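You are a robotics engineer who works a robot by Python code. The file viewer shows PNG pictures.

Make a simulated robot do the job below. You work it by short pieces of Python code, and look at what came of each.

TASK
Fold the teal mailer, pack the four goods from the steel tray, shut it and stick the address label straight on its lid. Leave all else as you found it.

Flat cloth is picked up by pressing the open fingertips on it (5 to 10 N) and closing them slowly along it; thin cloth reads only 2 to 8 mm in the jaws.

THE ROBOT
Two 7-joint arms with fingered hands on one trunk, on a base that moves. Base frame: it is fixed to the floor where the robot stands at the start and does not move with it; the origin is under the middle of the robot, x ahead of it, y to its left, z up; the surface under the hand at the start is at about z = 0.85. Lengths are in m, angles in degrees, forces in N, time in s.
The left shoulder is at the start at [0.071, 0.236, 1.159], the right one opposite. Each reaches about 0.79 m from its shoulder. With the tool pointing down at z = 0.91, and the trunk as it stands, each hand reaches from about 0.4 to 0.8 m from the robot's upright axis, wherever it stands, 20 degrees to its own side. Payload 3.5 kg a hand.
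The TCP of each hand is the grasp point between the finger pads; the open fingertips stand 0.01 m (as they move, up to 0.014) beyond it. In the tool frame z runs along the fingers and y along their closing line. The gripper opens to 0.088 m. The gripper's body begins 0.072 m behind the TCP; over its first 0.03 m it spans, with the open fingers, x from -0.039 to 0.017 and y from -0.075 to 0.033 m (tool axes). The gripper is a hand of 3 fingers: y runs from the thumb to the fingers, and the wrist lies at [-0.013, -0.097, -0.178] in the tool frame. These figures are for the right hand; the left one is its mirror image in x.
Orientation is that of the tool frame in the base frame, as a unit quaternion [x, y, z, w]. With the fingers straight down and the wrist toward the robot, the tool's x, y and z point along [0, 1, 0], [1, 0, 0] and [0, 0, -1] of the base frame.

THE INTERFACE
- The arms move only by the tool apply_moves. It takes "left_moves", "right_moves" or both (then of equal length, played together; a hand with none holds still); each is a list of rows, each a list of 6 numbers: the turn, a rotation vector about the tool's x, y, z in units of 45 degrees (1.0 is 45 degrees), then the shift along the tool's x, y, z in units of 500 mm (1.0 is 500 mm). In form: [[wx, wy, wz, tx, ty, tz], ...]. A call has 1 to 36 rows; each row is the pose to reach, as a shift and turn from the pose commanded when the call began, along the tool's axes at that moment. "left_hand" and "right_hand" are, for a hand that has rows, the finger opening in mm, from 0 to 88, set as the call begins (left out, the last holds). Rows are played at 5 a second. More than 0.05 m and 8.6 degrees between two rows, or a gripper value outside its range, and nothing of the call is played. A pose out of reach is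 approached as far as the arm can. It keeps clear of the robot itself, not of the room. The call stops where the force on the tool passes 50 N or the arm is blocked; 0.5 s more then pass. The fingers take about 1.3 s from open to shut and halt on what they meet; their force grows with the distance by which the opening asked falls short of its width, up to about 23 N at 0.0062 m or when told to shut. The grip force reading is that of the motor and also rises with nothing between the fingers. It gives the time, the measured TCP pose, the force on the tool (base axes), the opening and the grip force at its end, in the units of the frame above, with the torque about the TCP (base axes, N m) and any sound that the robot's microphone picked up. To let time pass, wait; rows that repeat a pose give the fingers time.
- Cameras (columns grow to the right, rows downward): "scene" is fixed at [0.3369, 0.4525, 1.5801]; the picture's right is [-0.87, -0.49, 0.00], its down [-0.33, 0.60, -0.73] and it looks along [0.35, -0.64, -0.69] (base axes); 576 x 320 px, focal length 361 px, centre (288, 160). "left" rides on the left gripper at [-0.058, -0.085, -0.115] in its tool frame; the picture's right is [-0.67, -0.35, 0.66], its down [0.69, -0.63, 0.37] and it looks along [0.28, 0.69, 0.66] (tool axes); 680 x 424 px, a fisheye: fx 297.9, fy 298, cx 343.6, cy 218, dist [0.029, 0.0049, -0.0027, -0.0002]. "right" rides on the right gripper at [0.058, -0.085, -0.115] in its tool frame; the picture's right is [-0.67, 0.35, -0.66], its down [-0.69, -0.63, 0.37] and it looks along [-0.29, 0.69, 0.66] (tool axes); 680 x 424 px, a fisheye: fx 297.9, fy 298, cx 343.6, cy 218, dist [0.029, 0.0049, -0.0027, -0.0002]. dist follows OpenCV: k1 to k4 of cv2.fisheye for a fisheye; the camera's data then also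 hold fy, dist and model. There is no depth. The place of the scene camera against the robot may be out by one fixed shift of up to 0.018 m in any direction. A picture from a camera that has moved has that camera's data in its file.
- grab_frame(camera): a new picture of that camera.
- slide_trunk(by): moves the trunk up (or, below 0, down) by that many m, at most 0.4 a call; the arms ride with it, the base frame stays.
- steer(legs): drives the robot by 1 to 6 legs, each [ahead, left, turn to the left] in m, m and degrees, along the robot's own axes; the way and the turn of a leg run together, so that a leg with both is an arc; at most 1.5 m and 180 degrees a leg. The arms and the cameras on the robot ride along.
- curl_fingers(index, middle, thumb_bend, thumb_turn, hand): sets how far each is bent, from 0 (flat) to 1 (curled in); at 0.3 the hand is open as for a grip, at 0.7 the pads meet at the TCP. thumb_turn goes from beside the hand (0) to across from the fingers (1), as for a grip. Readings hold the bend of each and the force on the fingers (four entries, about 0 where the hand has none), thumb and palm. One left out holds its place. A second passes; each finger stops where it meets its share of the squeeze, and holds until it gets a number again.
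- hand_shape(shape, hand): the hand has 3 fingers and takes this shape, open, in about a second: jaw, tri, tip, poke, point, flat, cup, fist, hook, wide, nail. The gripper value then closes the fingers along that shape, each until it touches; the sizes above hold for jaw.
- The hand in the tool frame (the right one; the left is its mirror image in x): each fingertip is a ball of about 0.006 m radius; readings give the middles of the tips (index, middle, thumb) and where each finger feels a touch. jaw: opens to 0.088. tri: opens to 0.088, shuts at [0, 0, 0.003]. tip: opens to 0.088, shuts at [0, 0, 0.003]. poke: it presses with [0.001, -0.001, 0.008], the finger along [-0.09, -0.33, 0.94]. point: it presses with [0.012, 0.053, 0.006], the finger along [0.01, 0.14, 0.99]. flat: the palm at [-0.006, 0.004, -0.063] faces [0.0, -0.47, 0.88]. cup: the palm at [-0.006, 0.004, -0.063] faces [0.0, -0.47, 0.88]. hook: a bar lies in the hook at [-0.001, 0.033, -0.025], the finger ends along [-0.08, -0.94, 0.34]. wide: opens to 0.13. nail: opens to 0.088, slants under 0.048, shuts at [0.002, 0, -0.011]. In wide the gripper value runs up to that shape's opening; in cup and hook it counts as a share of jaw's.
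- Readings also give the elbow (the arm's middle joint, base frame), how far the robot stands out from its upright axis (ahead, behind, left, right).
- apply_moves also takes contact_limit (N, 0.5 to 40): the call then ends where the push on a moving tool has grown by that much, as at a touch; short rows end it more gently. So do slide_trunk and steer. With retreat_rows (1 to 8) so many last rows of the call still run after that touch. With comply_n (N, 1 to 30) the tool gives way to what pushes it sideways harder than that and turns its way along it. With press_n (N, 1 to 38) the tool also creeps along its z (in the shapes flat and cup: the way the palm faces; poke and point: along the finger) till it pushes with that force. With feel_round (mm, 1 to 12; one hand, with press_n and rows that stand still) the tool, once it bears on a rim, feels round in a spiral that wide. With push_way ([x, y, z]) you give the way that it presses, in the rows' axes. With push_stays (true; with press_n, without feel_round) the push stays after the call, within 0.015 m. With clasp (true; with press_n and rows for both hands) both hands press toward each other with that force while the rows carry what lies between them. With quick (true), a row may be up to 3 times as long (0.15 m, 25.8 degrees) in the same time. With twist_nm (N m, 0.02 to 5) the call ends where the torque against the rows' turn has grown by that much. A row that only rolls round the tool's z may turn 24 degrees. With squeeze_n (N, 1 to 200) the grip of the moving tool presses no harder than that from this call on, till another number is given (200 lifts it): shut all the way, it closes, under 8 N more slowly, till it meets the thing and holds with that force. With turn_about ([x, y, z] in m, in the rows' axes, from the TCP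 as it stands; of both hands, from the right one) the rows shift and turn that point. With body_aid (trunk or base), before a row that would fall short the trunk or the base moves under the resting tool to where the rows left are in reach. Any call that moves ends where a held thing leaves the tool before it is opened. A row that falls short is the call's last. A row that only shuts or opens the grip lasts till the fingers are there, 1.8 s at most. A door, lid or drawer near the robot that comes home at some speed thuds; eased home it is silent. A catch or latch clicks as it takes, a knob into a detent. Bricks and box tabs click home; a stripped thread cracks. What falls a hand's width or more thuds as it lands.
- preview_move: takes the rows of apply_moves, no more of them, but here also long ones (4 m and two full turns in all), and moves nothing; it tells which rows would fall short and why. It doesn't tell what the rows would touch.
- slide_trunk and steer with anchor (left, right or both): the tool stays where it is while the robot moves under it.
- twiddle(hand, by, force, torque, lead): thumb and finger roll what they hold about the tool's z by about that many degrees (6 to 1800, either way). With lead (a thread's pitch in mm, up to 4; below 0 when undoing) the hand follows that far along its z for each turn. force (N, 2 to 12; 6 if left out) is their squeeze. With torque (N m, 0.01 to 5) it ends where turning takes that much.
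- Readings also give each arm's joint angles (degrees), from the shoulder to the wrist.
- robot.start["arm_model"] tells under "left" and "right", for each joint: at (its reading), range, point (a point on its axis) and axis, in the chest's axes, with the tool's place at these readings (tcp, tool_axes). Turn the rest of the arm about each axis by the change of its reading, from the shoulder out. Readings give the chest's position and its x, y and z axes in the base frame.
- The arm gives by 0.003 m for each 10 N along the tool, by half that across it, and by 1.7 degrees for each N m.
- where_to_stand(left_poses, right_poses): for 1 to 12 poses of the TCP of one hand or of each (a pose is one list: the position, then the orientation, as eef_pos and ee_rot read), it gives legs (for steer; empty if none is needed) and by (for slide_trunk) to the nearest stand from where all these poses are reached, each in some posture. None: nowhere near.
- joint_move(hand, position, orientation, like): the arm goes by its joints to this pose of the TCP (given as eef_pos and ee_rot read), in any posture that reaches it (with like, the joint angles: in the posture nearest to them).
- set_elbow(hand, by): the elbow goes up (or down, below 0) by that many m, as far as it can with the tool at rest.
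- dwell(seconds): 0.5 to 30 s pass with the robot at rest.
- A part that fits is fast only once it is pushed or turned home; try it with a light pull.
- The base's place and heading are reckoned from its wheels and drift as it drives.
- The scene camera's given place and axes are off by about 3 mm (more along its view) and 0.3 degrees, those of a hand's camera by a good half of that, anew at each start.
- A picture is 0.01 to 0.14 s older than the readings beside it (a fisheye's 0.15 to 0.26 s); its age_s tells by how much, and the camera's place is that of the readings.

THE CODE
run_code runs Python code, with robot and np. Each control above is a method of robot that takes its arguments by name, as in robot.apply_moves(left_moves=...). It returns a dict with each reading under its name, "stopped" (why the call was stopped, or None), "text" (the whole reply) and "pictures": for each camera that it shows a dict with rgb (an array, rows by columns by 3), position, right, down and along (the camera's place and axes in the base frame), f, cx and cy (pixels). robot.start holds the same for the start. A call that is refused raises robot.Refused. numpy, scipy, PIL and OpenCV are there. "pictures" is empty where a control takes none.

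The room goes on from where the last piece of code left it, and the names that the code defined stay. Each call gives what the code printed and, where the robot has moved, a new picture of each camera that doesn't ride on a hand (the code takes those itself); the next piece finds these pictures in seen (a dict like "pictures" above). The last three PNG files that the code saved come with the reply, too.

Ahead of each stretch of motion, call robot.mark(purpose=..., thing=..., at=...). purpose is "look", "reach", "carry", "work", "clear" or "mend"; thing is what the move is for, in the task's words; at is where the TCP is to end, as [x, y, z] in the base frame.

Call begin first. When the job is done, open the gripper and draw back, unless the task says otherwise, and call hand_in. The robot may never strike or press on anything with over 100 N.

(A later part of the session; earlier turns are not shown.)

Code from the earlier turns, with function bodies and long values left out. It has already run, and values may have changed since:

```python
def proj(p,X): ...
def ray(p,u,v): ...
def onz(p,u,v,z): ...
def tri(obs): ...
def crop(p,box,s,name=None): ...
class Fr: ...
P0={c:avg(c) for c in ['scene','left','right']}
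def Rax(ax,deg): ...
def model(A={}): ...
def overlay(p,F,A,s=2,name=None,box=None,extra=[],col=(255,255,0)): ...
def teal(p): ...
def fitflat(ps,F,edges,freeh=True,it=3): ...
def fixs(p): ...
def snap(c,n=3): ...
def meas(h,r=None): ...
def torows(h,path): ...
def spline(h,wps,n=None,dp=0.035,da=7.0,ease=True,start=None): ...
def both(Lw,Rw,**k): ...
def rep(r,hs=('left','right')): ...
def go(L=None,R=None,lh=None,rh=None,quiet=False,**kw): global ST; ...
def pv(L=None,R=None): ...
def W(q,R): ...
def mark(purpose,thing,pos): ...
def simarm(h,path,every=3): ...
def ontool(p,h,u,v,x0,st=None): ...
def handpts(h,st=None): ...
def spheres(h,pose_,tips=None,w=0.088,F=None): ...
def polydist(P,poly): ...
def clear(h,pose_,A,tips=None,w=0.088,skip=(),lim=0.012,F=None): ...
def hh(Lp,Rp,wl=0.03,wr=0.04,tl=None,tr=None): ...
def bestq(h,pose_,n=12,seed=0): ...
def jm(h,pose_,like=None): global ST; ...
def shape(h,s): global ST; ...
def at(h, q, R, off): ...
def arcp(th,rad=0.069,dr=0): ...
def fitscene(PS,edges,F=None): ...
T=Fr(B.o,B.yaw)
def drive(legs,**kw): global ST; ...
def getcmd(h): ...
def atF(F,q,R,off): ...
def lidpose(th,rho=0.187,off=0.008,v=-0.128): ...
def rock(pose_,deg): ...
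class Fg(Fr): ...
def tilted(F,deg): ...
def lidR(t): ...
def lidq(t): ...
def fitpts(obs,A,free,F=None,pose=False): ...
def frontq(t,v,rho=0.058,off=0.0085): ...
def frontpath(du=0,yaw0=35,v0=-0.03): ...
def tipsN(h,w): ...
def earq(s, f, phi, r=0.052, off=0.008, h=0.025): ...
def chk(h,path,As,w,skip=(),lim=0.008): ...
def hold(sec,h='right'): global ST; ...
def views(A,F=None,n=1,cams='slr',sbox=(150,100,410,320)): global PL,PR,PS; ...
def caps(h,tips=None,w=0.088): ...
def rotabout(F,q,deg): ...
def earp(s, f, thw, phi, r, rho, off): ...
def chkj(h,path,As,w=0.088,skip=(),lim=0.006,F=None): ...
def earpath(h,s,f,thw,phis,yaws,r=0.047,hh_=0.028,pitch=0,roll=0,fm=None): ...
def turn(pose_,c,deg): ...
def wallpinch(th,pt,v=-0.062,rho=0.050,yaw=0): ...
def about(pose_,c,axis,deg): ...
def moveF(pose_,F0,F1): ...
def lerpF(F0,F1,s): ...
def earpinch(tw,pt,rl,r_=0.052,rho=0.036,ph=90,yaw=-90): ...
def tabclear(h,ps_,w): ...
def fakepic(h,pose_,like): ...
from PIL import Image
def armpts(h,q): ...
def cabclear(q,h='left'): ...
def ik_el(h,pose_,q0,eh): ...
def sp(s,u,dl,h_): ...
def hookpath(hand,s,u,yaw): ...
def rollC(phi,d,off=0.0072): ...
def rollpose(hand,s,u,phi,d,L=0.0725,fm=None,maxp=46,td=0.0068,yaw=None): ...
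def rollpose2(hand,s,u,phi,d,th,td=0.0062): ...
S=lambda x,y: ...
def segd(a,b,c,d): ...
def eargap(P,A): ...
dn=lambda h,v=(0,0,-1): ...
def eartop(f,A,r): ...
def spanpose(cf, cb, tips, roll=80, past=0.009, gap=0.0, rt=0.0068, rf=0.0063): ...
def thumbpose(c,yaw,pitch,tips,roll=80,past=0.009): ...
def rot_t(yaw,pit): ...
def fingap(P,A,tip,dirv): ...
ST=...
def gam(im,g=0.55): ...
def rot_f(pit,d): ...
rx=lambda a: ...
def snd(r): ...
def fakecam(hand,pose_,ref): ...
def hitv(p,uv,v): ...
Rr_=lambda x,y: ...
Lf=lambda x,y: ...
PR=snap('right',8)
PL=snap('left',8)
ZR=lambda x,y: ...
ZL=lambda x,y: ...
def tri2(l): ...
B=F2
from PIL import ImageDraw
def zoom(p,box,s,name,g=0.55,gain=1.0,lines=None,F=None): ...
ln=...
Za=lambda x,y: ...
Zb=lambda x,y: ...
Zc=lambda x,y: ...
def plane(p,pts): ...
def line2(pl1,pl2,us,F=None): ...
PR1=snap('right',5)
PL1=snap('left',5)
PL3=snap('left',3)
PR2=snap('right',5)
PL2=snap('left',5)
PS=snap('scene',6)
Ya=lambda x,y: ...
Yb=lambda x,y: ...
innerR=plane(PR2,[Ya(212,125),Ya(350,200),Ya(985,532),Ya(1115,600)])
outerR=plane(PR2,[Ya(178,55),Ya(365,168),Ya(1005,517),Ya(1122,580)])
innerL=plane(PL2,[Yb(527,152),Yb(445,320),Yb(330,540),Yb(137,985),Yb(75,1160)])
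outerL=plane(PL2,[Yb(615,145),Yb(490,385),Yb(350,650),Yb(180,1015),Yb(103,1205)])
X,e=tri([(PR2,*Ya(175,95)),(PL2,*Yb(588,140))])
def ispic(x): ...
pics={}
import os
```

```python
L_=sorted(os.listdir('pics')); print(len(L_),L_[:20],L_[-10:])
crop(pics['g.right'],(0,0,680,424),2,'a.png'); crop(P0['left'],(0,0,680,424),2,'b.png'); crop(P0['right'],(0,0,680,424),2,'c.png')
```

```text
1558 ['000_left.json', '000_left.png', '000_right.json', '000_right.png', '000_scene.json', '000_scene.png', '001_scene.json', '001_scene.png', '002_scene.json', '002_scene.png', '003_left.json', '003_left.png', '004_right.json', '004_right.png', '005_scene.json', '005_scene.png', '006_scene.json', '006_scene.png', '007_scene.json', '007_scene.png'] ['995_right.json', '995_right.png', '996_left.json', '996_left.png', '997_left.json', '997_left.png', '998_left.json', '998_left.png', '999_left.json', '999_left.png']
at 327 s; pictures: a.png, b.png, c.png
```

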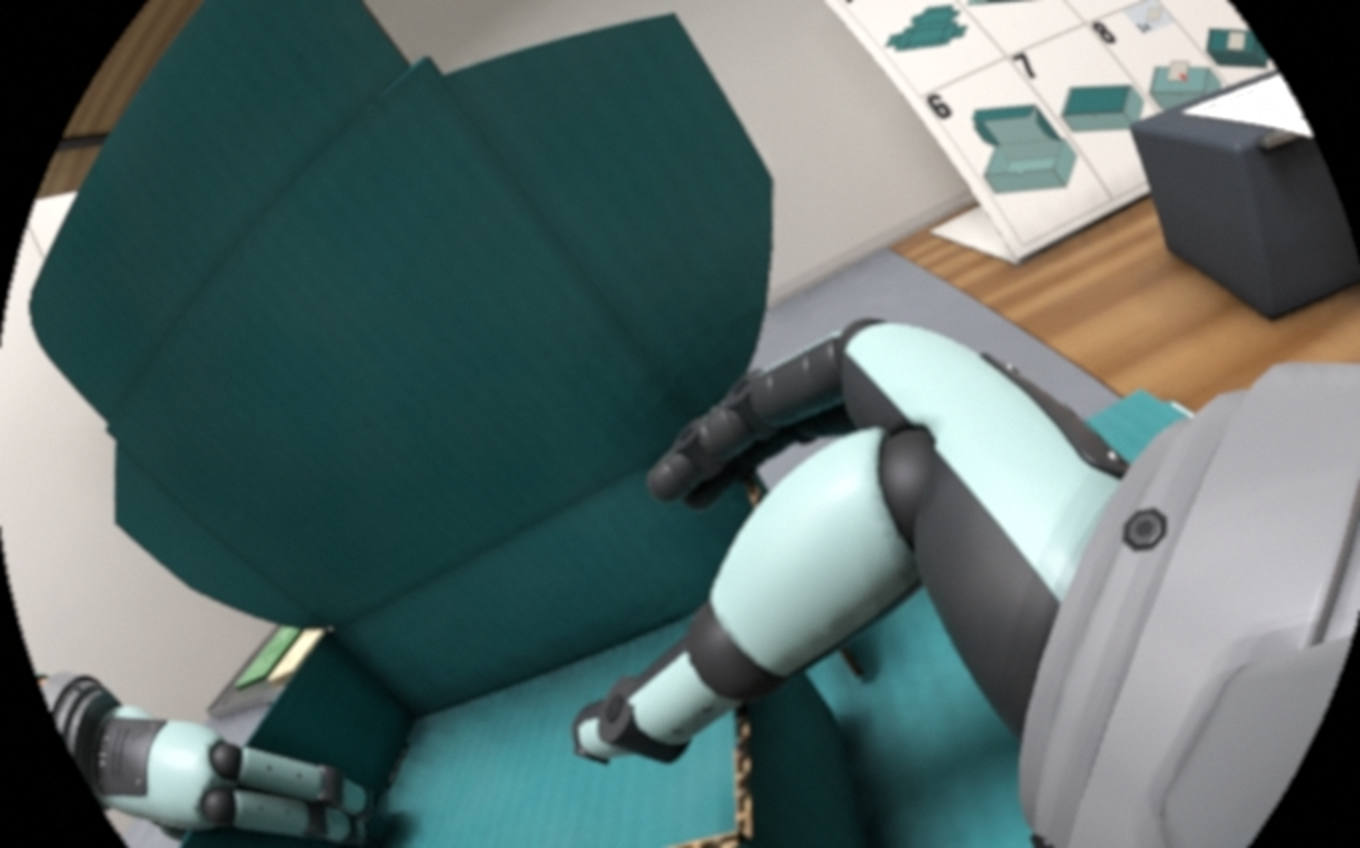

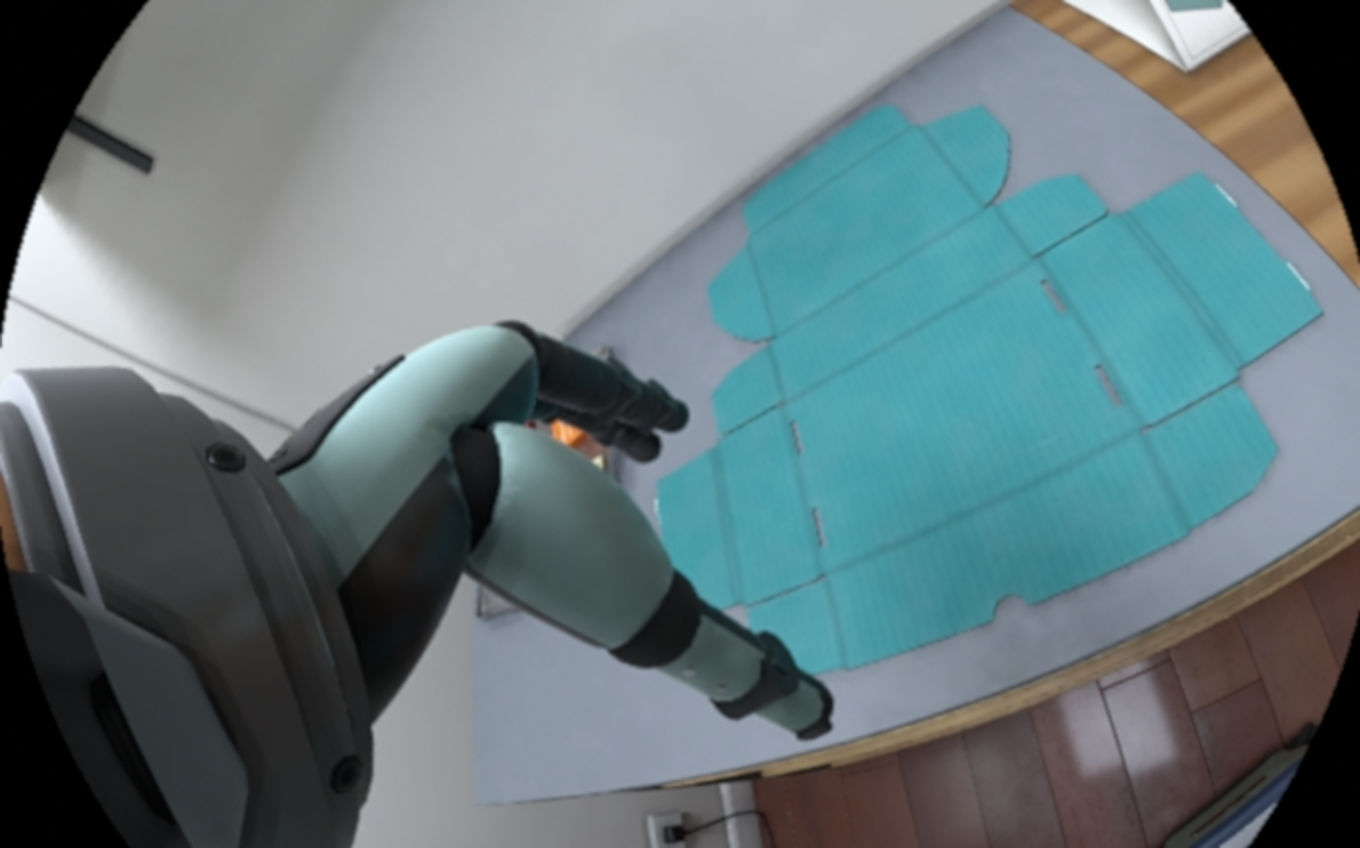

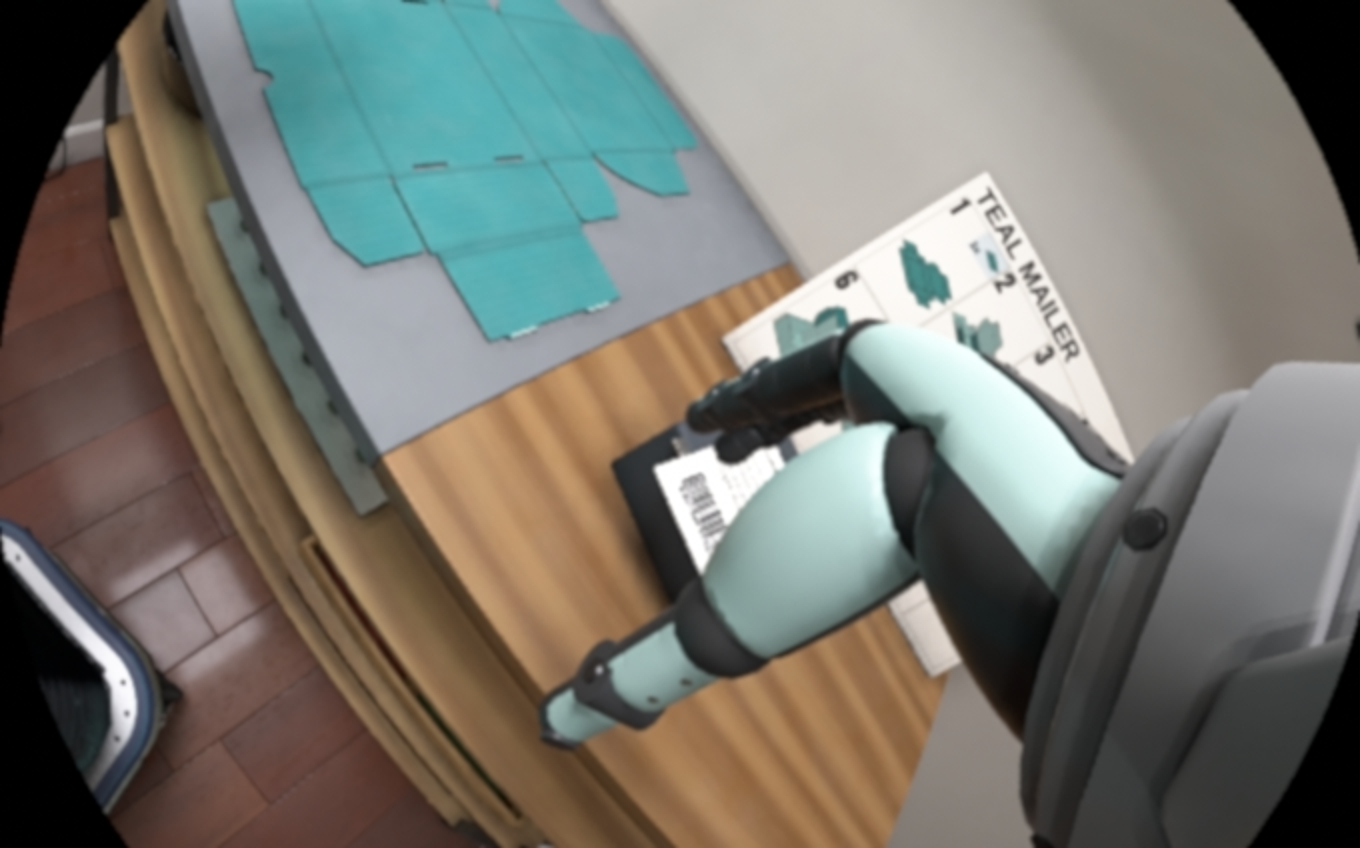

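```python
import json,re
idx=[]
for f in L_:
    m=re.match(r'(\d+)_(left|right)\.json',f)
    if m: idx.append((int(m.group(1)),m.group(2),f[:-5]))
idx.sort()
print(open('pics/'+idx[5][2]+'.json').read()[:700])
groups=[];last={}
for n,c,nm in idx:
    j=json.load(open('pics/'+nm+'.json')); pos=np.array(j['position'])
    if c in last and np.linalg.norm(last[c]['pos']-pos)<3e-4 and n-last[c]['ns'][-1]<4: last[c]['ns'].append(n); last[c]['nm'].append(nm)
    else:
        last[c]=dict(c=c,pos=pos,ns=[n],nm=[nm],j=j); groups.append(last[c])
print(len(groups))
for i,g_ in enumerate(groups): print(i,g_['c'][0],g_['ns'][0],len(g_['ns']),T.l(g_['pos']).round(2).tolist(),end=' | ')
```

```text
{"position": [0.4721, 0.0048, 1.2128], "right": [-0.3487, -0.6691, -0.6563], "down": [-0.63, 0.6858, -0.3645], "along": [0.6939, 0.2863, -0.6606], "f": 297.9, "cx": 343.6, "cy": 218.0, "fy": 298.0, "dist": [0.029, 0.0049, -0.0027, -0.0002], "model": "fisheye", "age_s": 0.21}
204
0 l 0 2 [-0.22, -0.05, 0.36] | 1 r 0 1 [-0.32, -0.35, 0.31] | 2 r 4 1 [-0.32, -0.35, 0.31] | 3 l 11 6 [-0.22, -0.05, 0.36] | 4 r 17 6 [-0.32, -0.35, 0.31] | 5 l 37 4 [-0.03, 0.02, 0.36] | 6 r 41 4 [-0.21, -0.24, 0.31] | 7 l 55 3 [-0.09, 0.08, 0.13] | 8 r 58 3 [-0.25, -0.01, 0.15] | 9 l 64 3 [-0.09, 0.08, 0.13] | 10 r 67 3 [-0.27, -0.0, 0.11] | 11 l 76 3 [-0.09, 0.08, 0.13] | 12 r 79 3 [-0.24, 0.0, 0.1] | 13 l 87 3 [-0.09, 0.08, 0.13] | 14 r 90 3 [-0.23, 0.0, 0.13] | 15 r 104 1 [-0.34, -0.0, 0.13] | 16 r 105 1 [-0.34, -0.0, 0.13] | 17 r 106 1 [-0.34, -0.0, 0.13] | 18 l 107 3 [-0.21, 0.09, 0.12] | 19 r 116 3 [-0.02, -0.17, 0.13] | 20 l 119 3 [-0.05, 0.17, 0.15] | 21 r 126 3 [-0.19, -0.17, 0.12] | 22 l 129 3 [-0.22, 0.17, 0.14] | 23 r 142 3 [-0.19, -0.17, 0.12] | 24 l 145 3 [-0.19, 0.17, 0.12] | 25 r 163 3 [0.01, -0.08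, 0.2] | 26 l 166 2 [-0.31, 0.09, 0.09] | 27 l 168 1 [-0.31, 0.09, 0.09] | 28 l 173 1 [-0.31, 0.09, 0.1] | 29 r 176 3 [-0.12, -0.1, 0.28] | 30 l 179 3 [-0.28, 0.09, 0.12] | 31 r 189 1 [-0.27, -0.11, 0.29] | 32 l 190 1 [-0.29, 0.09, 0.12] | 33 r 194 2 [-0.18, -0.11, 0.3] | 34 l 196 2 [-0.29, 0.09, 0.12] | 35 r 202 2 [-0.09, -0.09, 0.26] | 36 l 204 2 [-0.28, 0.09, 0.12] | 37 r 212 3 [-0.09, -0.09, 0.26] | 38 l 215 2 [-0.28, 0.09, 0.12] | 39 l 217 1 [-0.28, 0.09, 0.12] | 40 r 232 1 [-0.35, -0.2, 0.23] | 41 l 233 1 [-0.26, 0.21, 0.12] | 42 r 239 2 [-0.19, -0.11, 0.3] | 43 l 241 2 [-0.26, 0.21, 0.12] | 44 r 248 1 [-0.33, -0.22, 0.14] | 45 l 249 1 [-0.26, 0.21, 0.12] | 46 r 256 1 [-0.18, -0.19, 0.28] | 47 r 257 1 [-0.18, -0.19, 0.28] | 48 l 258 2 [-0.26, 0.21, 0.12] | 49 r 273 2 [-0.18, -0.19, 0.28] | 50 l 275 2 [-0.26, 0.21, 0.12] | 51 r 284 2 [-0.22, -0.19, 0.17] | 52 l 286 2 [-0.26, 0.06, 0.11] | 53 r 293 1 [-0.27, -0.11, 0.17] | 54 l 294 1 [-0.26, 0.06, 0.11] | 55 r 302 1 [-0.45, -0.04, 0.07] | 56 l 303 1 [-0.26, 0.06, 0.11] | 57 r 310 1 [-0.3, -0.06, 0.15] | 58 l 311 1 [-0.26, 0.06, 0.11] | 59 r 317 1 [-0.28, -0.04, 0.16] | 60 l 318 1 [-0.26, 0.06, 0.11] | 61 r 322 1 [-0.25, -0.03, 0.15] | 62 l 323 1 [-0.26, 0.06, 0.11] | 63 r 326 1 [-0.25, -0.03, 0.15] | 64 l 327 1 [-0.26, 0.06, 0.11] | 65 r 330 1 [-0.32, -0.05, 0.15] | 66 l 331 1 [-0.26, 0.06, 0.11] | 67 r 339 1 [-0.2, -0.24, 0.14] | 68 l 340 1 [-0.26, 0.06, 0.11] | 69 r 347 1 [-0.32, -0.22, 0.14] | 70 l 348 1 [-0.24, 0.12, 0.11] | 71 r 351 1 [-0.32, -0.22, 0.14] | 72 l 352 1 [-0.24, 0.12, 0.11] | 73 r 355 1 [-0.33, -0.21, 0.14] | 74 l 356 1 [-0.23, 0.13, 0.11] | 75 r 361 1 [-0.36, -0.19, 0.14] | 76 l 362 1 [-0.23, 0.13, 0.11] | 77 r 366 1 [-0.32, -0.25, 0.15] | 78 l 367 1 [-0.23, 0.13, 0.11] | 79 r 375 1 [-0.35, -0.03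, 0.17] | 80 l 376 1 [-0.23, 0.13, 0.11] | 81 r 379 1 [-0.35, -0.03, 0.17] | 82 l 380 1 [-0.23, 0.13, 0.11] | 83 r 385 1 [-0.3, -0.03, 0.18] | 84 l 386 1 [-0.23, 0.13, 0.11] | 85 r 394 1 [-0.26, -0.05, 0.17] | 86 l 395 1 [-0.18, 0.12, 0.11] | 87 r 405 1 [-0.27, -0.05, 0.17] | 88 l 406 1 [-0.22, 0.32, 0.16] | 89 l 411 1 [-0.22, 0.1, 0.15] | 90 l 414 1 [-0.21, 0.16, 0.16] | 91 r 420 1 [-0.27, -0.05, 0.17] | 92 l 421 1 [-0.17, 0.14, 0.19] | 93 r 429 1 [-0.27, -0.05, 0.17] | 94 l 430 1 [-0.37, 0.21, 0.15] | 95 r 433 1 [-0.27, -0.05, 0.17] | 96 l 434 1 [-0.37, 0.21, 0.15] | 97 r 438 1 [-0.27, -0.05, 0.17] | 98 l 439 1 [-0.29, 0.21, 0.14] | 99 r 447 2 [-0.27, -0.05, 0.17] | 100 l 448 2 [-0.29, 0.16, 0.15] | 101 l 454 1 [-0.32, 0.15, 0.14] | 102 r 458 1 [-0.27, -0.05, 0.16] | 103 l 459 1 [-0.25, 0.15, 0.15] | 104 r 466 1 [-0.27, -0.05, 0.17] | 105 l 467 1 [-0.36, 0.39, -0.01] | 106 l 475 1 [-0.34, 0.4, -0.01] | 107 l 481 1 [-0.33, 0.35, 0.01] | 108 r 486 1 [-0.27, -0.05, 0.16] | 109 l 487 1 [-0.3, 0.27, 0.11] | 110 r 491 1 [-0.27, -0.05, 0.16] | 111 l 492 1 [-0.28, 0.21, 0.11] | 112 r 496 1 [-0.27, -0.05, 0.16] | 113 l 497 1 [-0.27, 0.19, 0.11] | 114 l 505 4 [-0.27, 0.19, 0.11] | 115 r 509 4 [-0.27, -0.05, 0.16] | 116 r 515 1 [-0.28, -0.05, 0.16] | 117 l 516 1 [-0.26, 0.17, 0.14] | 118 l 524 4 [-0.26, 0.17, 0.14] | 119 r 528 4 [-0.28, -0.05, 0.16] | 120 r 534 1 [-0.27, -0.05, 0.16] | 121 l 535 1 [-0.27, 0.18, 0.14] | 122 r 538 1 [-0.27, -0.05, 0.16] | 123 l 539 1 [-0.27, 0.18, 0.14] | 124 r 543 1 [-0.27, -0.05, 0.16] | 125 l 544 1 [-0.27, 0.18, 0.14] | 126 r 550 3 [-0.27, -0.05, 0.16] | 127 l 553 4 [-0.27, 0.18, 0.14] | 128 r 557 1 [-0.27, -0.05, 0.16] | 129 r 565 1 [-0.22, -0.22, 0.15] | 130 l 566 1 [-0.26, 0.18, 0.14] | 131 r 570 1 [-0.21, -0.21, 0.15] | 132 r 576 1 [-0.21, -0.22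, 0.15] | 133 r 584 4 [-0.21, -0.22, 0.15] | 134 l 588 4 [-0.26, 0.18, 0.14] | 135 r 595 1 [-0.22, -0.22, 0.14] | 136 r 603 3 [-0.22, -0.22, 0.14] | 137 r 609 1 [-0.19, -0.22, 0.16] | 138 r 614 1 [-0.19, -0.21, 0.15] | 139 l 619 1 [-0.26, 0.18, 0.14] | 140 r 625 1 [-0.19, -0.22, 0.14] | 141 l 626 1 [-0.26, 0.17, 0.14] | 142 r 634 3 [-0.19, -0.22, 0.14] | 143 l 637 4 [-0.26, 0.17, 0.14] | 144 r 641 1 [-0.19, -0.22, 0.14] | 145 r 648 1 [-0.2, -0.21, 0.15] | 146 l 649 1 [-0.25, 0.17, 0.15] | 147 r 656 1 [-0.21, -0.22, 0.14] | 148 l 657 1 [-0.25, 0.17, 0.15] | 149 l 662 1 [-0.25, 0.17, 0.15] | 150 r 669 2 [-0.21, -0.21, 0.13] | 151 l 671 2 [-0.25, 0.17, 0.15] | 152 r 676 1 [-0.21, -0.21, 0.12] | 153 l 677 1 [-0.24, 0.17, 0.14] | 154 r 681 1 [-0.21, -0.22, 0.12] | 155 l 682 1 [-0.24, 0.16, 0.15] | 156 r 688 1 [-0.21, -0.21, 0.12] | 157 r 695 1 [-0.23, -0.19, 0.12] | 158 r 700 1 [-0.23, -0.19, 0.12] | 159 r 704 1 [-0.23, -0.19, 0.12] | 160 l 705 1 [-0.24, 0.15, 0.15] | 161 r 712 3 [-0.23, -0.19, 0.12] | 162 l 715 2 [-0.24, 0.15, 0.15] | 163 l 722 1 [-0.24, 0.15, 0.13] | 164 r 723 2 [-0.23, -0.19, 0.12] | 165 l 727 2 [-0.24, 0.15, 0.13] | 166 r 729 2 [-0.23, -0.19, 0.12] | 167 l 733 2 [-0.24, 0.15, 0.13] | 168 r 735 12 [-0.23, -0.19, 0.12] | 169 r 751 1 [-0.22, -0.2, 0.14] | 170 r 756 1 [-0.23, -0.2, 0.14] | 171 r 763 1 [-0.24, -0.19, 0.14] | 172 r 767 4 [-0.24, -0.2, 0.14] | 173 l 771 2 [-0.24, 0.15, 0.12] | 174 r 776 4 [-0.24, -0.19, 0.14] | 175 l 780 2 [-0.24, 0.17, 0.11] | 176 r 786 4 [-0.24, -0.2, 0.14] | 177 l 790 2 [-0.24, 0.18, 0.09] | 178 r 793 12 [-0.24, -0.2, 0.14] | 179 r 816 6 [-0.24, -0.19, 0.14] | 180 r 826 4 [-0.24, -0.2, 0.14] | 181 l 830 2 [-0.25, 0.16, 0.08] | 182 r 835 8 [-0.24, -0.2, 0.14] | 183 l 843 4 [-0.25, 0.16, 0.08] | 184 r 848 12 [-0.24, -0.2, 0.14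] | 185 r 870 1 [-0.24, -0.2, 0.14] | 186 r 873 12 [-0.24, -0.2, 0.14] | 187 l 887 3 [-0.25, 0.16, 0.09] | 188 r 897 6 [-0.24, -0.19, 0.14] | 189 l 903 3 [-0.23, 0.14, 0.2] | 190 r 917 4 [-0.24, -0.2, 0.14] | 191 r 935 4 [-0.27, -0.05, 0.18] | 192 l 939 4 [-0.22, 0.15, 0.11] | 193 r 947 3 [-0.27, -0.05, 0.18] | 194 l 950 3 [-0.22, 0.15, 0.11] | 195 r 953 8 [-0.27, -0.05, 0.18] | 196 l 961 8 [-0.22, 0.15, 0.11] | 197 r 979 5 [-0.26, -0.06, 0.16] | 198 l 984 5 [-0.23, 0.15, 0.11] | 199 r 991 5 [-0.26, -0.05, 0.16] | 200 l 996 5 [-0.23, 0.15, 0.11] | 201 l 1005 3 [-0.22, 0.15, 0.11] | 202 r 1009 5 [-0.26, -0.06, 0.16] | 203 l 1014 5 [-0.23, 0.15, 0.11] |
at 327 s; pictures: none, as the robot has not moved
```

```python
def loadg(i):
    g_=groups[i]; p={k:(np.array(v) if isinstance(v,list) else v) for k,v in g_['j'].items()}
    p['rgb']=np.mean([np.asarray(Image.open('pics/'+n+'.png').convert('RGB'),float) for n in g_['nm']],0).round().astype(np.uint8); return p
def sheet(ids,name,cols=3):
    W,H=680,424; im=Image.new('RGB',(W*cols,H*((len(ids)+cols-1)//cols)))
    for k,i in enumerate(ids):
        x=gam(Image.fromarray(loadg(i)['rgb']),0.75); ImageDraw.Draw(x).text((5,5),str(i),fill=(255,255,0)); im.paste(x,((k%cols)*W,(k//cols)*H))
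    im.save(name)
sheet([7,8,14,18,21,22],'a.png'); sheet([24,41,44,51,85,89],'b.png'); sheet([91,95,99,104,115,126],'c.png')
```

```text
at 327 s; pictures: none, as the robot has not moved
```

```python
print(os.getcwd(),[ (f,os.path.getsize(f)) for f in ('a.png','b.png','c.png')])
sheet([7,8,14,18],'a.png',2); sheet([21,22,44,51],'b.png',2); sheet([91,99,115,126],'c.png',2)
```

```text
/workdir/runs/start0 [('a.png', 1836380), ('b.png', 2008137), ('c.png', 2038170)]
at 327 s; pictures: a.png, b.png, c.png
```

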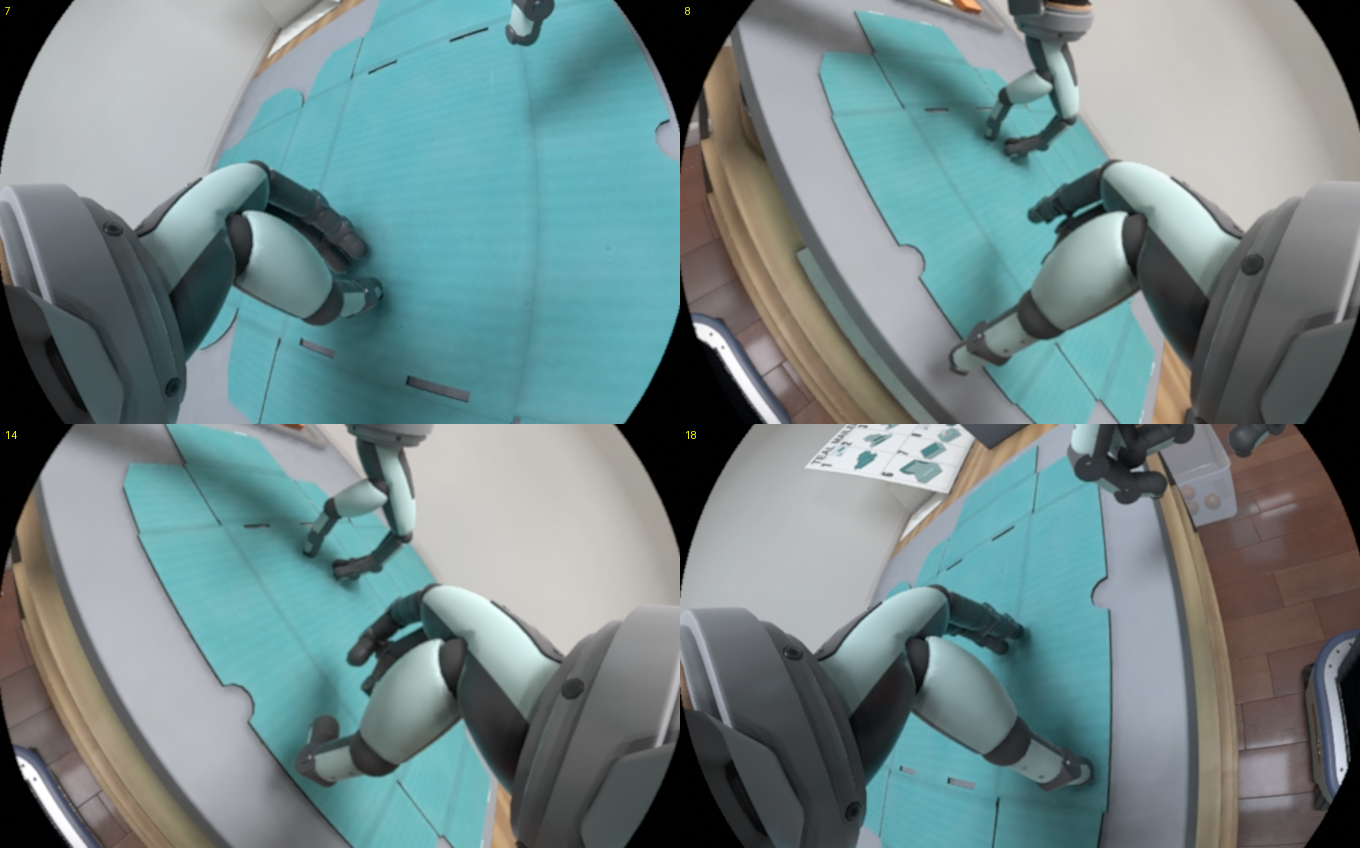

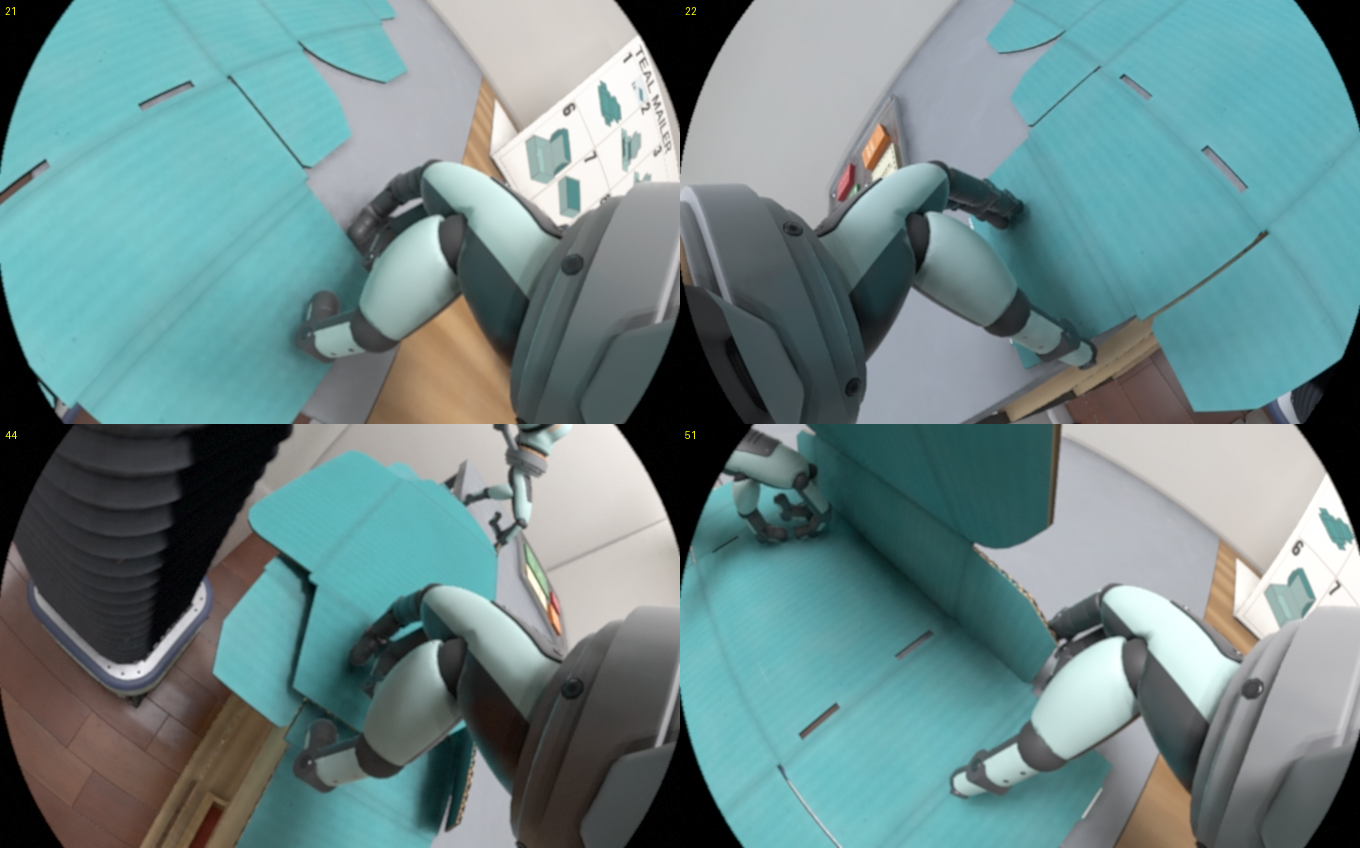

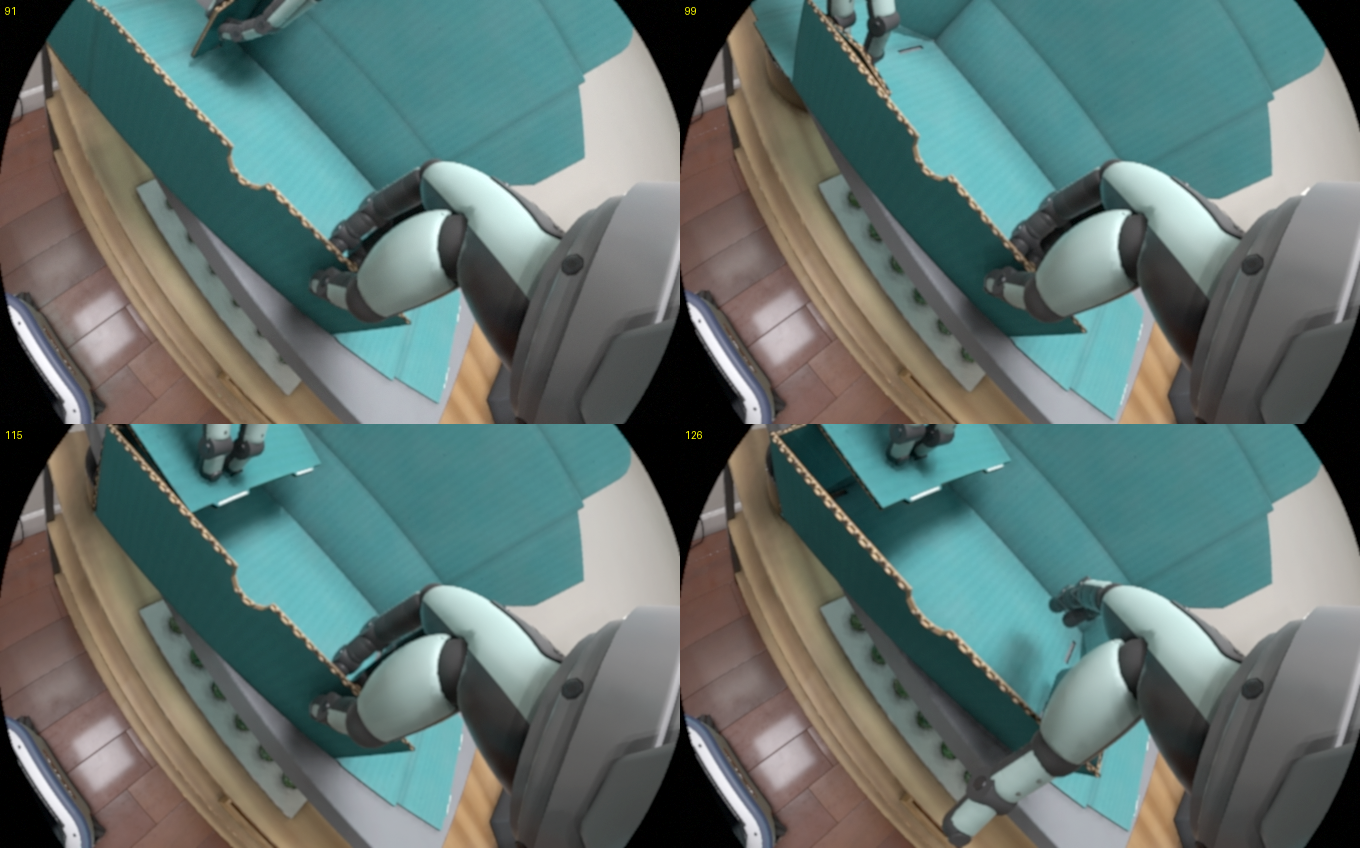

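```python
from scipy.ndimage import map_coordinates
def rect(p,F,h,ur,vr,res):
    U=np.arange(ur[0],ur[1],res); V=np.arange(vr[0],vr[1],res)
    uu,vv=np.meshgrid(U,V,indexing='ij'); X=F.w(np.stack([uu.ravel(),vv.ravel(),np.full(uu.size,h)],1))
    uv=proj(p,X); out=np.stack([map_coordinates(p['rgb'][...,c].astype(float),[uv[:,1],uv[:,0]],order=3,mode='constant') for c in range(3)],-1)
    return out.reshape(len(U),len(V),3),U,V
p21,p22=loadg(21),loadg(22)
for p,nm,pts in ((p21,'a.png',[(40,165),(141,108),(192,86)]),(p22,'b.png',[(565,190),(523,148),(470,98),(441,76)])):
    Q=np.array([T.l(onz(p,*x,0.8525)) for x in pts]); print(Q.round(4))
    d=Q[-1]-Q[0]; yaw=np.degrees(np.arctan2(d[1],d[0])); print(yaw)
    Fq=Fr(T.w(Q.mean(0)*[1,1,0]),T.yaw+yaw); s=-1 if p is p21 else 1
    vr=(-0.16,0.02) if s<0 else (-0.02,0.16)
    im,U,V=rect(p,Fq,0.0005,(-0.10,0.09),vr,0.0002)
    g_=im.copy(); g_=np.clip((g_-np.array([40,110,110]))*2.2,0,255).astype(np.uint8)
    I=Image.fromarray(g_[::-1,::-1]); I.save(nm)
    globals()['Fq'+nm[0]]=Fq
```

```text
[[-0.1864 -0.0975  0.0005]
 [-0.1357 -0.1051  0.0005]
 [-0.1069 -0.1095  0.0005]]
-8.597668199363296
[[-0.1849  0.1214  0.0005]
 [-0.1543  0.1185  0.0005]
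 [-0.1075  0.1121  0.0005]
 [-0.0775  0.1092  0.0005]]
-6.437456047672657
at 327 s; pictures: a.png, b.png
```

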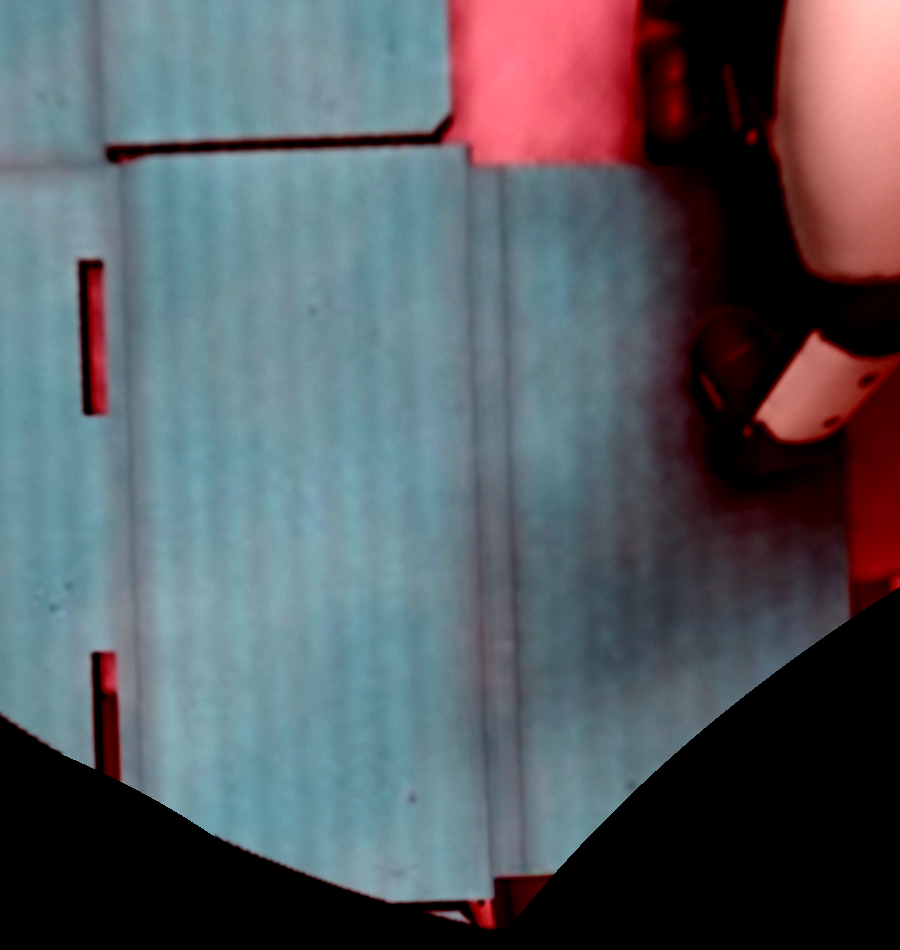

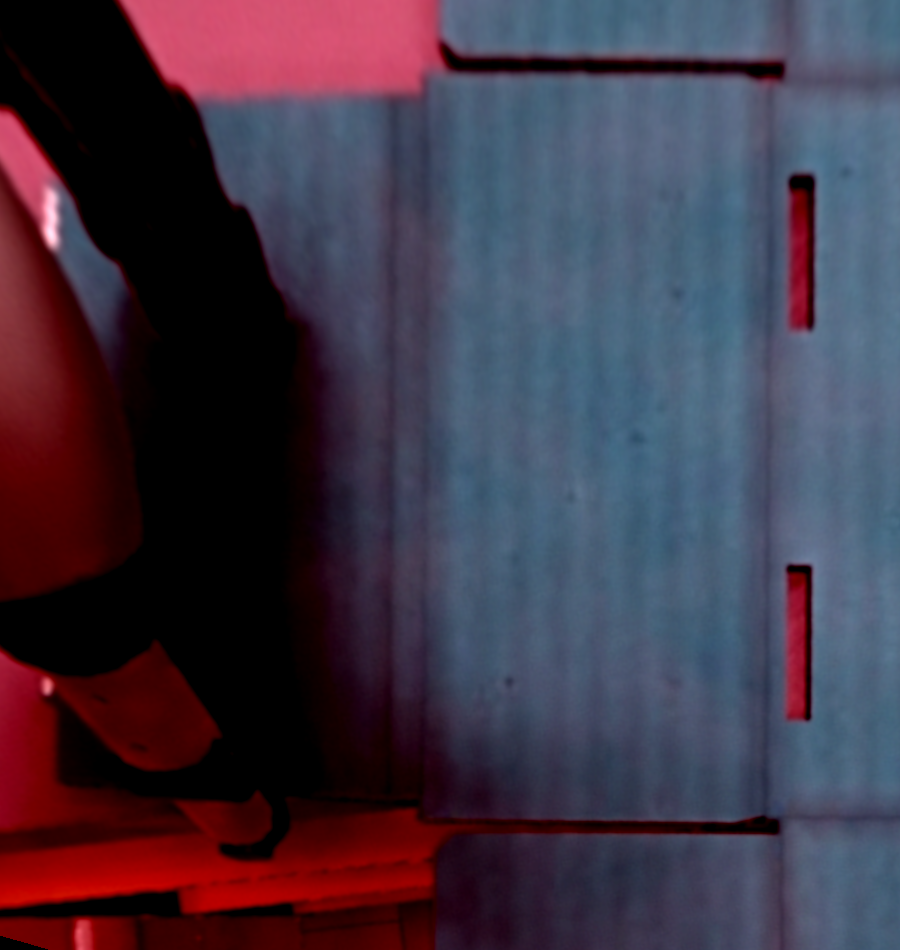

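```python
print(ST['text']); print([k for k in ST.keys()])
ims=[]
for i in (168,178,184,186,188,190):
    p=loadg(i); uv=proj(p,B.w([0.04,0.109,0.0])); x,y=int(uv[0]),int(uv[1])
    im=zoom(p,(x-30,y-30,x+30,y+30),7,'a.png',0.55,1.3); ImageDraw.Draw(im).text((4,4),str(i),fill=(255,255,0)); ims.append(im)
S_=Image.new('RGB',(1260,840))
for k,im in enumerate(ims): S_.paste(im,((k%3)*420,(k//3)*420))
S_.save('a.png')
p=loadg(126); zoom(p,(170,20,350,110),7,'b.png',0.8,1.0)
```

```text
time: 326.8
left_eef_pos: [0.5819, 0.0928, 0.8657]
left_ee_rot: [0.986, -0.107, 0.122, 0.036]
left_force: [1.8, 0.1, 0.1]
left_mean force: [1.65, 0.02, 0.18]
left_ft_torque: [-0.02, 0.0, 0.06]
left_gripper_width: 0.0097
left_grip_force: 3.5
left_shape: jaw
left_bend: [0.68, 0.67, 0.65, 1.0]
left_finger forces: [2.5, 0.3, 0.1, 0.1, 2.5, 0.1]
left_fingertips: [[-0.0047, 0.0094, 0.0036], [0.0095, 0.0102, 0.0033], [0.0, -0.0108, 0.0017]]
left_touch: [[-0.0063, 0.0037, 0.0031], [0.0084, 0.0041, 0.0023], [0.0007, -0.005, 0.0018]]
left_joint angles: [62.0, 45.3, -58.6, 97.9, 91.7, -57.4, -18.0]
left_elbow: [0.4813, 0.4757, 1.0462]
right_eef_pos: [0.5238, 0.0969, 0.9306]
right_ee_rot: [0.203, 0.961, 0.185, -0.004]
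right_force: [-0.2, -1.2, 35.1]
right_mean force: [-1.84, -1.26, 25.77]
right_still pressing with: 34
right_ft_torque: [0.18, -0.07, 0.07]
right_gripper_width: 0.0001
right_grip_force: 0.1
right_shape: poke
right_bend: [0.71, 0.93, 1.0, 1.0]
right_finger forces: [34.6, 0.0, 0.1, 0.0, 0.0, 0.0]
right_fingertips: [[0.0021, -0.0011, 0.002], [-0.0087, -0.0031, -0.0389], [0.0054, -0.0032, -0.0348]]
right_touch: [[-0.0013, 0.0037, 0.0068], -, -]
right_joint angles: [47.2, 24.1, -30.1, 100.3, 99.4, -80.0, -5.2]
right_elbow: [0.2566, -0.1901, 0.9513]
right joints allow a turn about the tool's z of: [110.0, -230.0]
trunk travel left (down, up): [-0.229, 0.225]
robot x, y, heading: [0.0794, 0.189, -16.2]
stands out: [0.53, 0.251, 0.455, 0.386]
chest position: [0.0883, 0.1873, 1.152]
chest axes: [[0.9517, -0.276, -0.1346], [0.2786, 0.9604, 0.0004], [0.1292, -0.0379, 0.9909]]
stops so far: 2
['stopped', 'text', 'time', 'left_eef_pos', 'left_ee_rot', 'left_force', 'left_mean force', 'left_ft_torque', 'left_gripper_width', 'left_grip_force', 'left_shape', 'left_bend', 'left_finger forces', 'left_fingertips', 'left_touch', 'left_joint angles', 'left_elbow', 'right_eef_pos', 'right_ee_rot', 'right_force', 'right_mean force', 'right_still pressing with', 'right_ft_torque', 'right_gripper_width', 'right_grip_force', 'right_shape', 'right_bend', 'right_finger forces', 'right_fingertips', 'right_touch', 'right_joint angles', 'right_elbow', "right joints allow a turn about the tool's z of", 'trunk travel left (down, up)', 'robot x, y, heading', 'stands out', 'chest position', 'chest axes', 'stops so far', 'pictures']
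at 327 s; pictures: a.png, b.png
```

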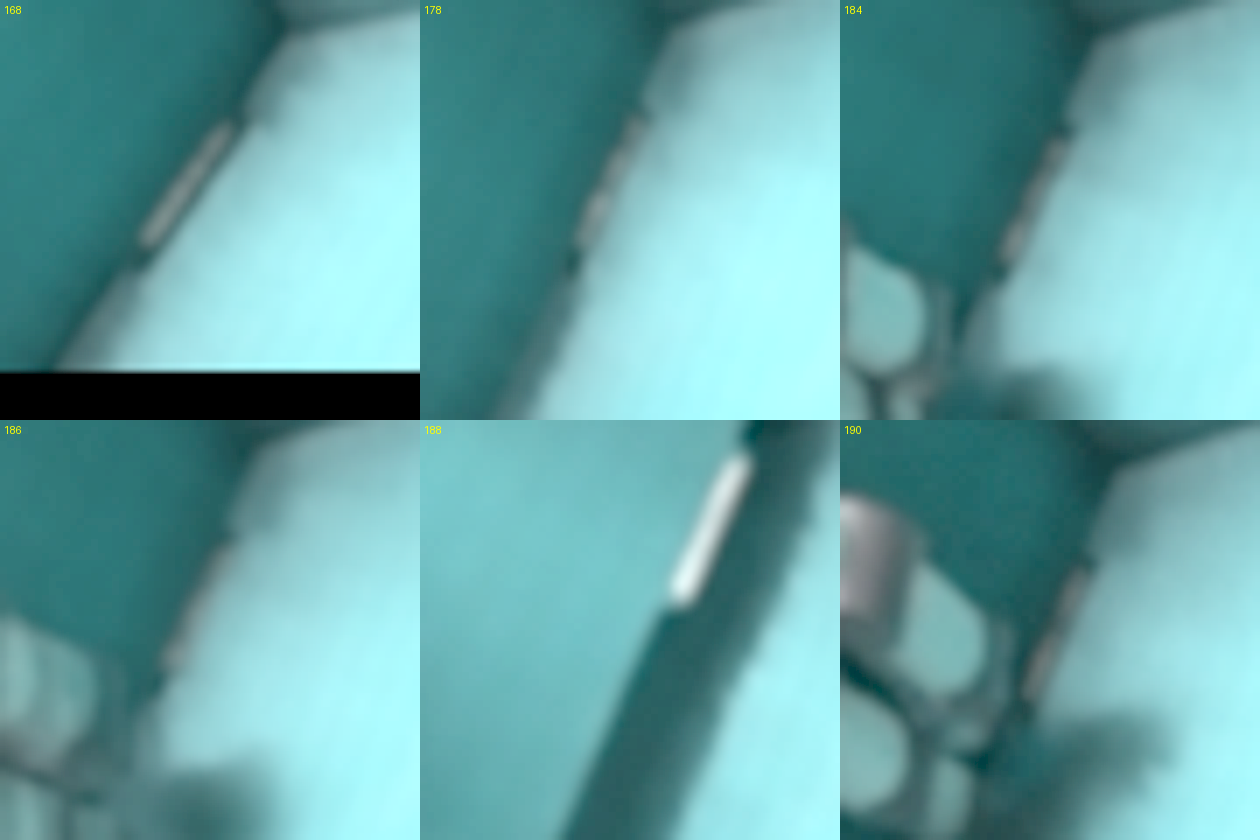

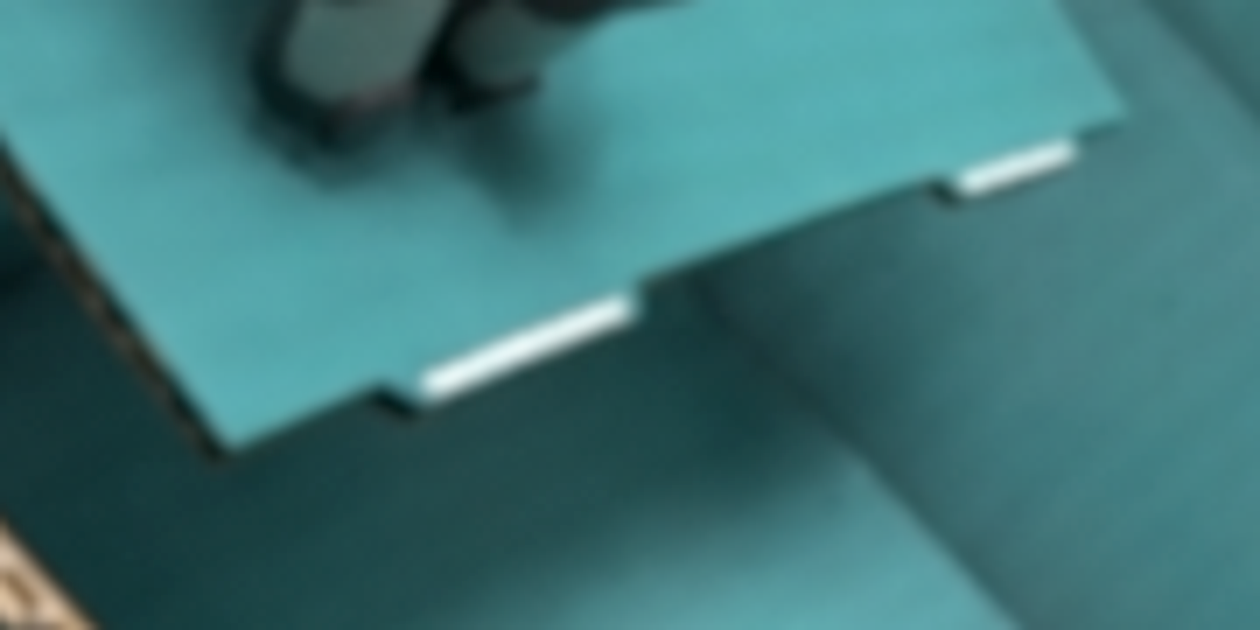

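```python
def onplane(p,uv,axis,val,F=None):
    F=F or B; d=ray(p,*uv); e=F.R[:,axis]; t=(e@F.o+val-e@p['position'])/(e@d); return F.l(p['position']+t*d)
# rectify the back end of the wall on the plane u=0.071 and the inner face on the plane v=0.109
def rectp(p,o,e1,e2,r1,r2,res,F=None):
    F=F or B
    a=np.arange(r1[0],r1[1],res); b=np.arange(r2[1],r2[0],-res); bb,aa=np.meshgrid(b,a,indexing='ij')
    X=F.w(np.array(o)+aa.reshape(-1,1)*np.array(e1)+bb.reshape(-1,1)*np.array(e2)); uv=proj(p,X)
    out=np.stack([map_coordinates(p['rgb'][...,c].astype(float),[uv[:,1],uv[:,0]],order=3,mode='constant') for c in range(3)],-1).reshape(len(b),len(a),3)
    return out,a,b
def showr(out,a,b,g=0.7,gain=1.2,step=0.002):
    im=Image.fromarray((np.clip((np.clip(out,0,255)/255)**g*gain,0,1)*255).astype(np.uint8)); d=ImageDraw.Draw(im); res=a[1]-a[0]
    for x in np.arange(np.ceil(a[0]/step)*step,a[-1],step):
        for y in np.arange(np.ceil(b[-1]/step)*step,b[0],step):
            px,py=(x-a[0])/res,(b[0]-y)/res; d.ellipse([px-1,py-1,px+1,py+1],fill=(255,0,0))
    for x in np.arange(np.ceil(a[0]/step/2)*step*2,a[-1],step*2): d.text(((x-a[0])/res,2),'%d'%round(x*1000),fill=(255,0,0))
    for y in np.arange(np.ceil(b[-1]/step)*step,b[0],step): d.text((2,(b[0]-y)/res),'%d'%round(y*1000),fill=(255,0,0))
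    return im
ims=[showr(*rectp(p,(0.071,0,0),(0,1,0),(0,0,1),(0.100,0.130),(0.058,0.082),0.00005)) for p in (PL,PL1,PL3,PL2)]
S_=Image.new('RGB',(1200,960))
for k,im in enumerate(ims): S_.paste(im,((k%2)*600,(k//2)*480))
S_.save('a.png')
ims=[showr(*rectp(p,(-0.071,0,0),(0,1,0),(0,0,1),(0.100,0.130),(0.058,0.082),0.00005),g=0.55,gain=1.3) for p in (PR,PR1,loadg(199),PR2)]
for k,im in enumerate(ims): S_.paste(im,((k%2)*600,(k//2)*480))
S_.save('b.png')
```

```text
at 327 s; pictures: a.png, b.png
```

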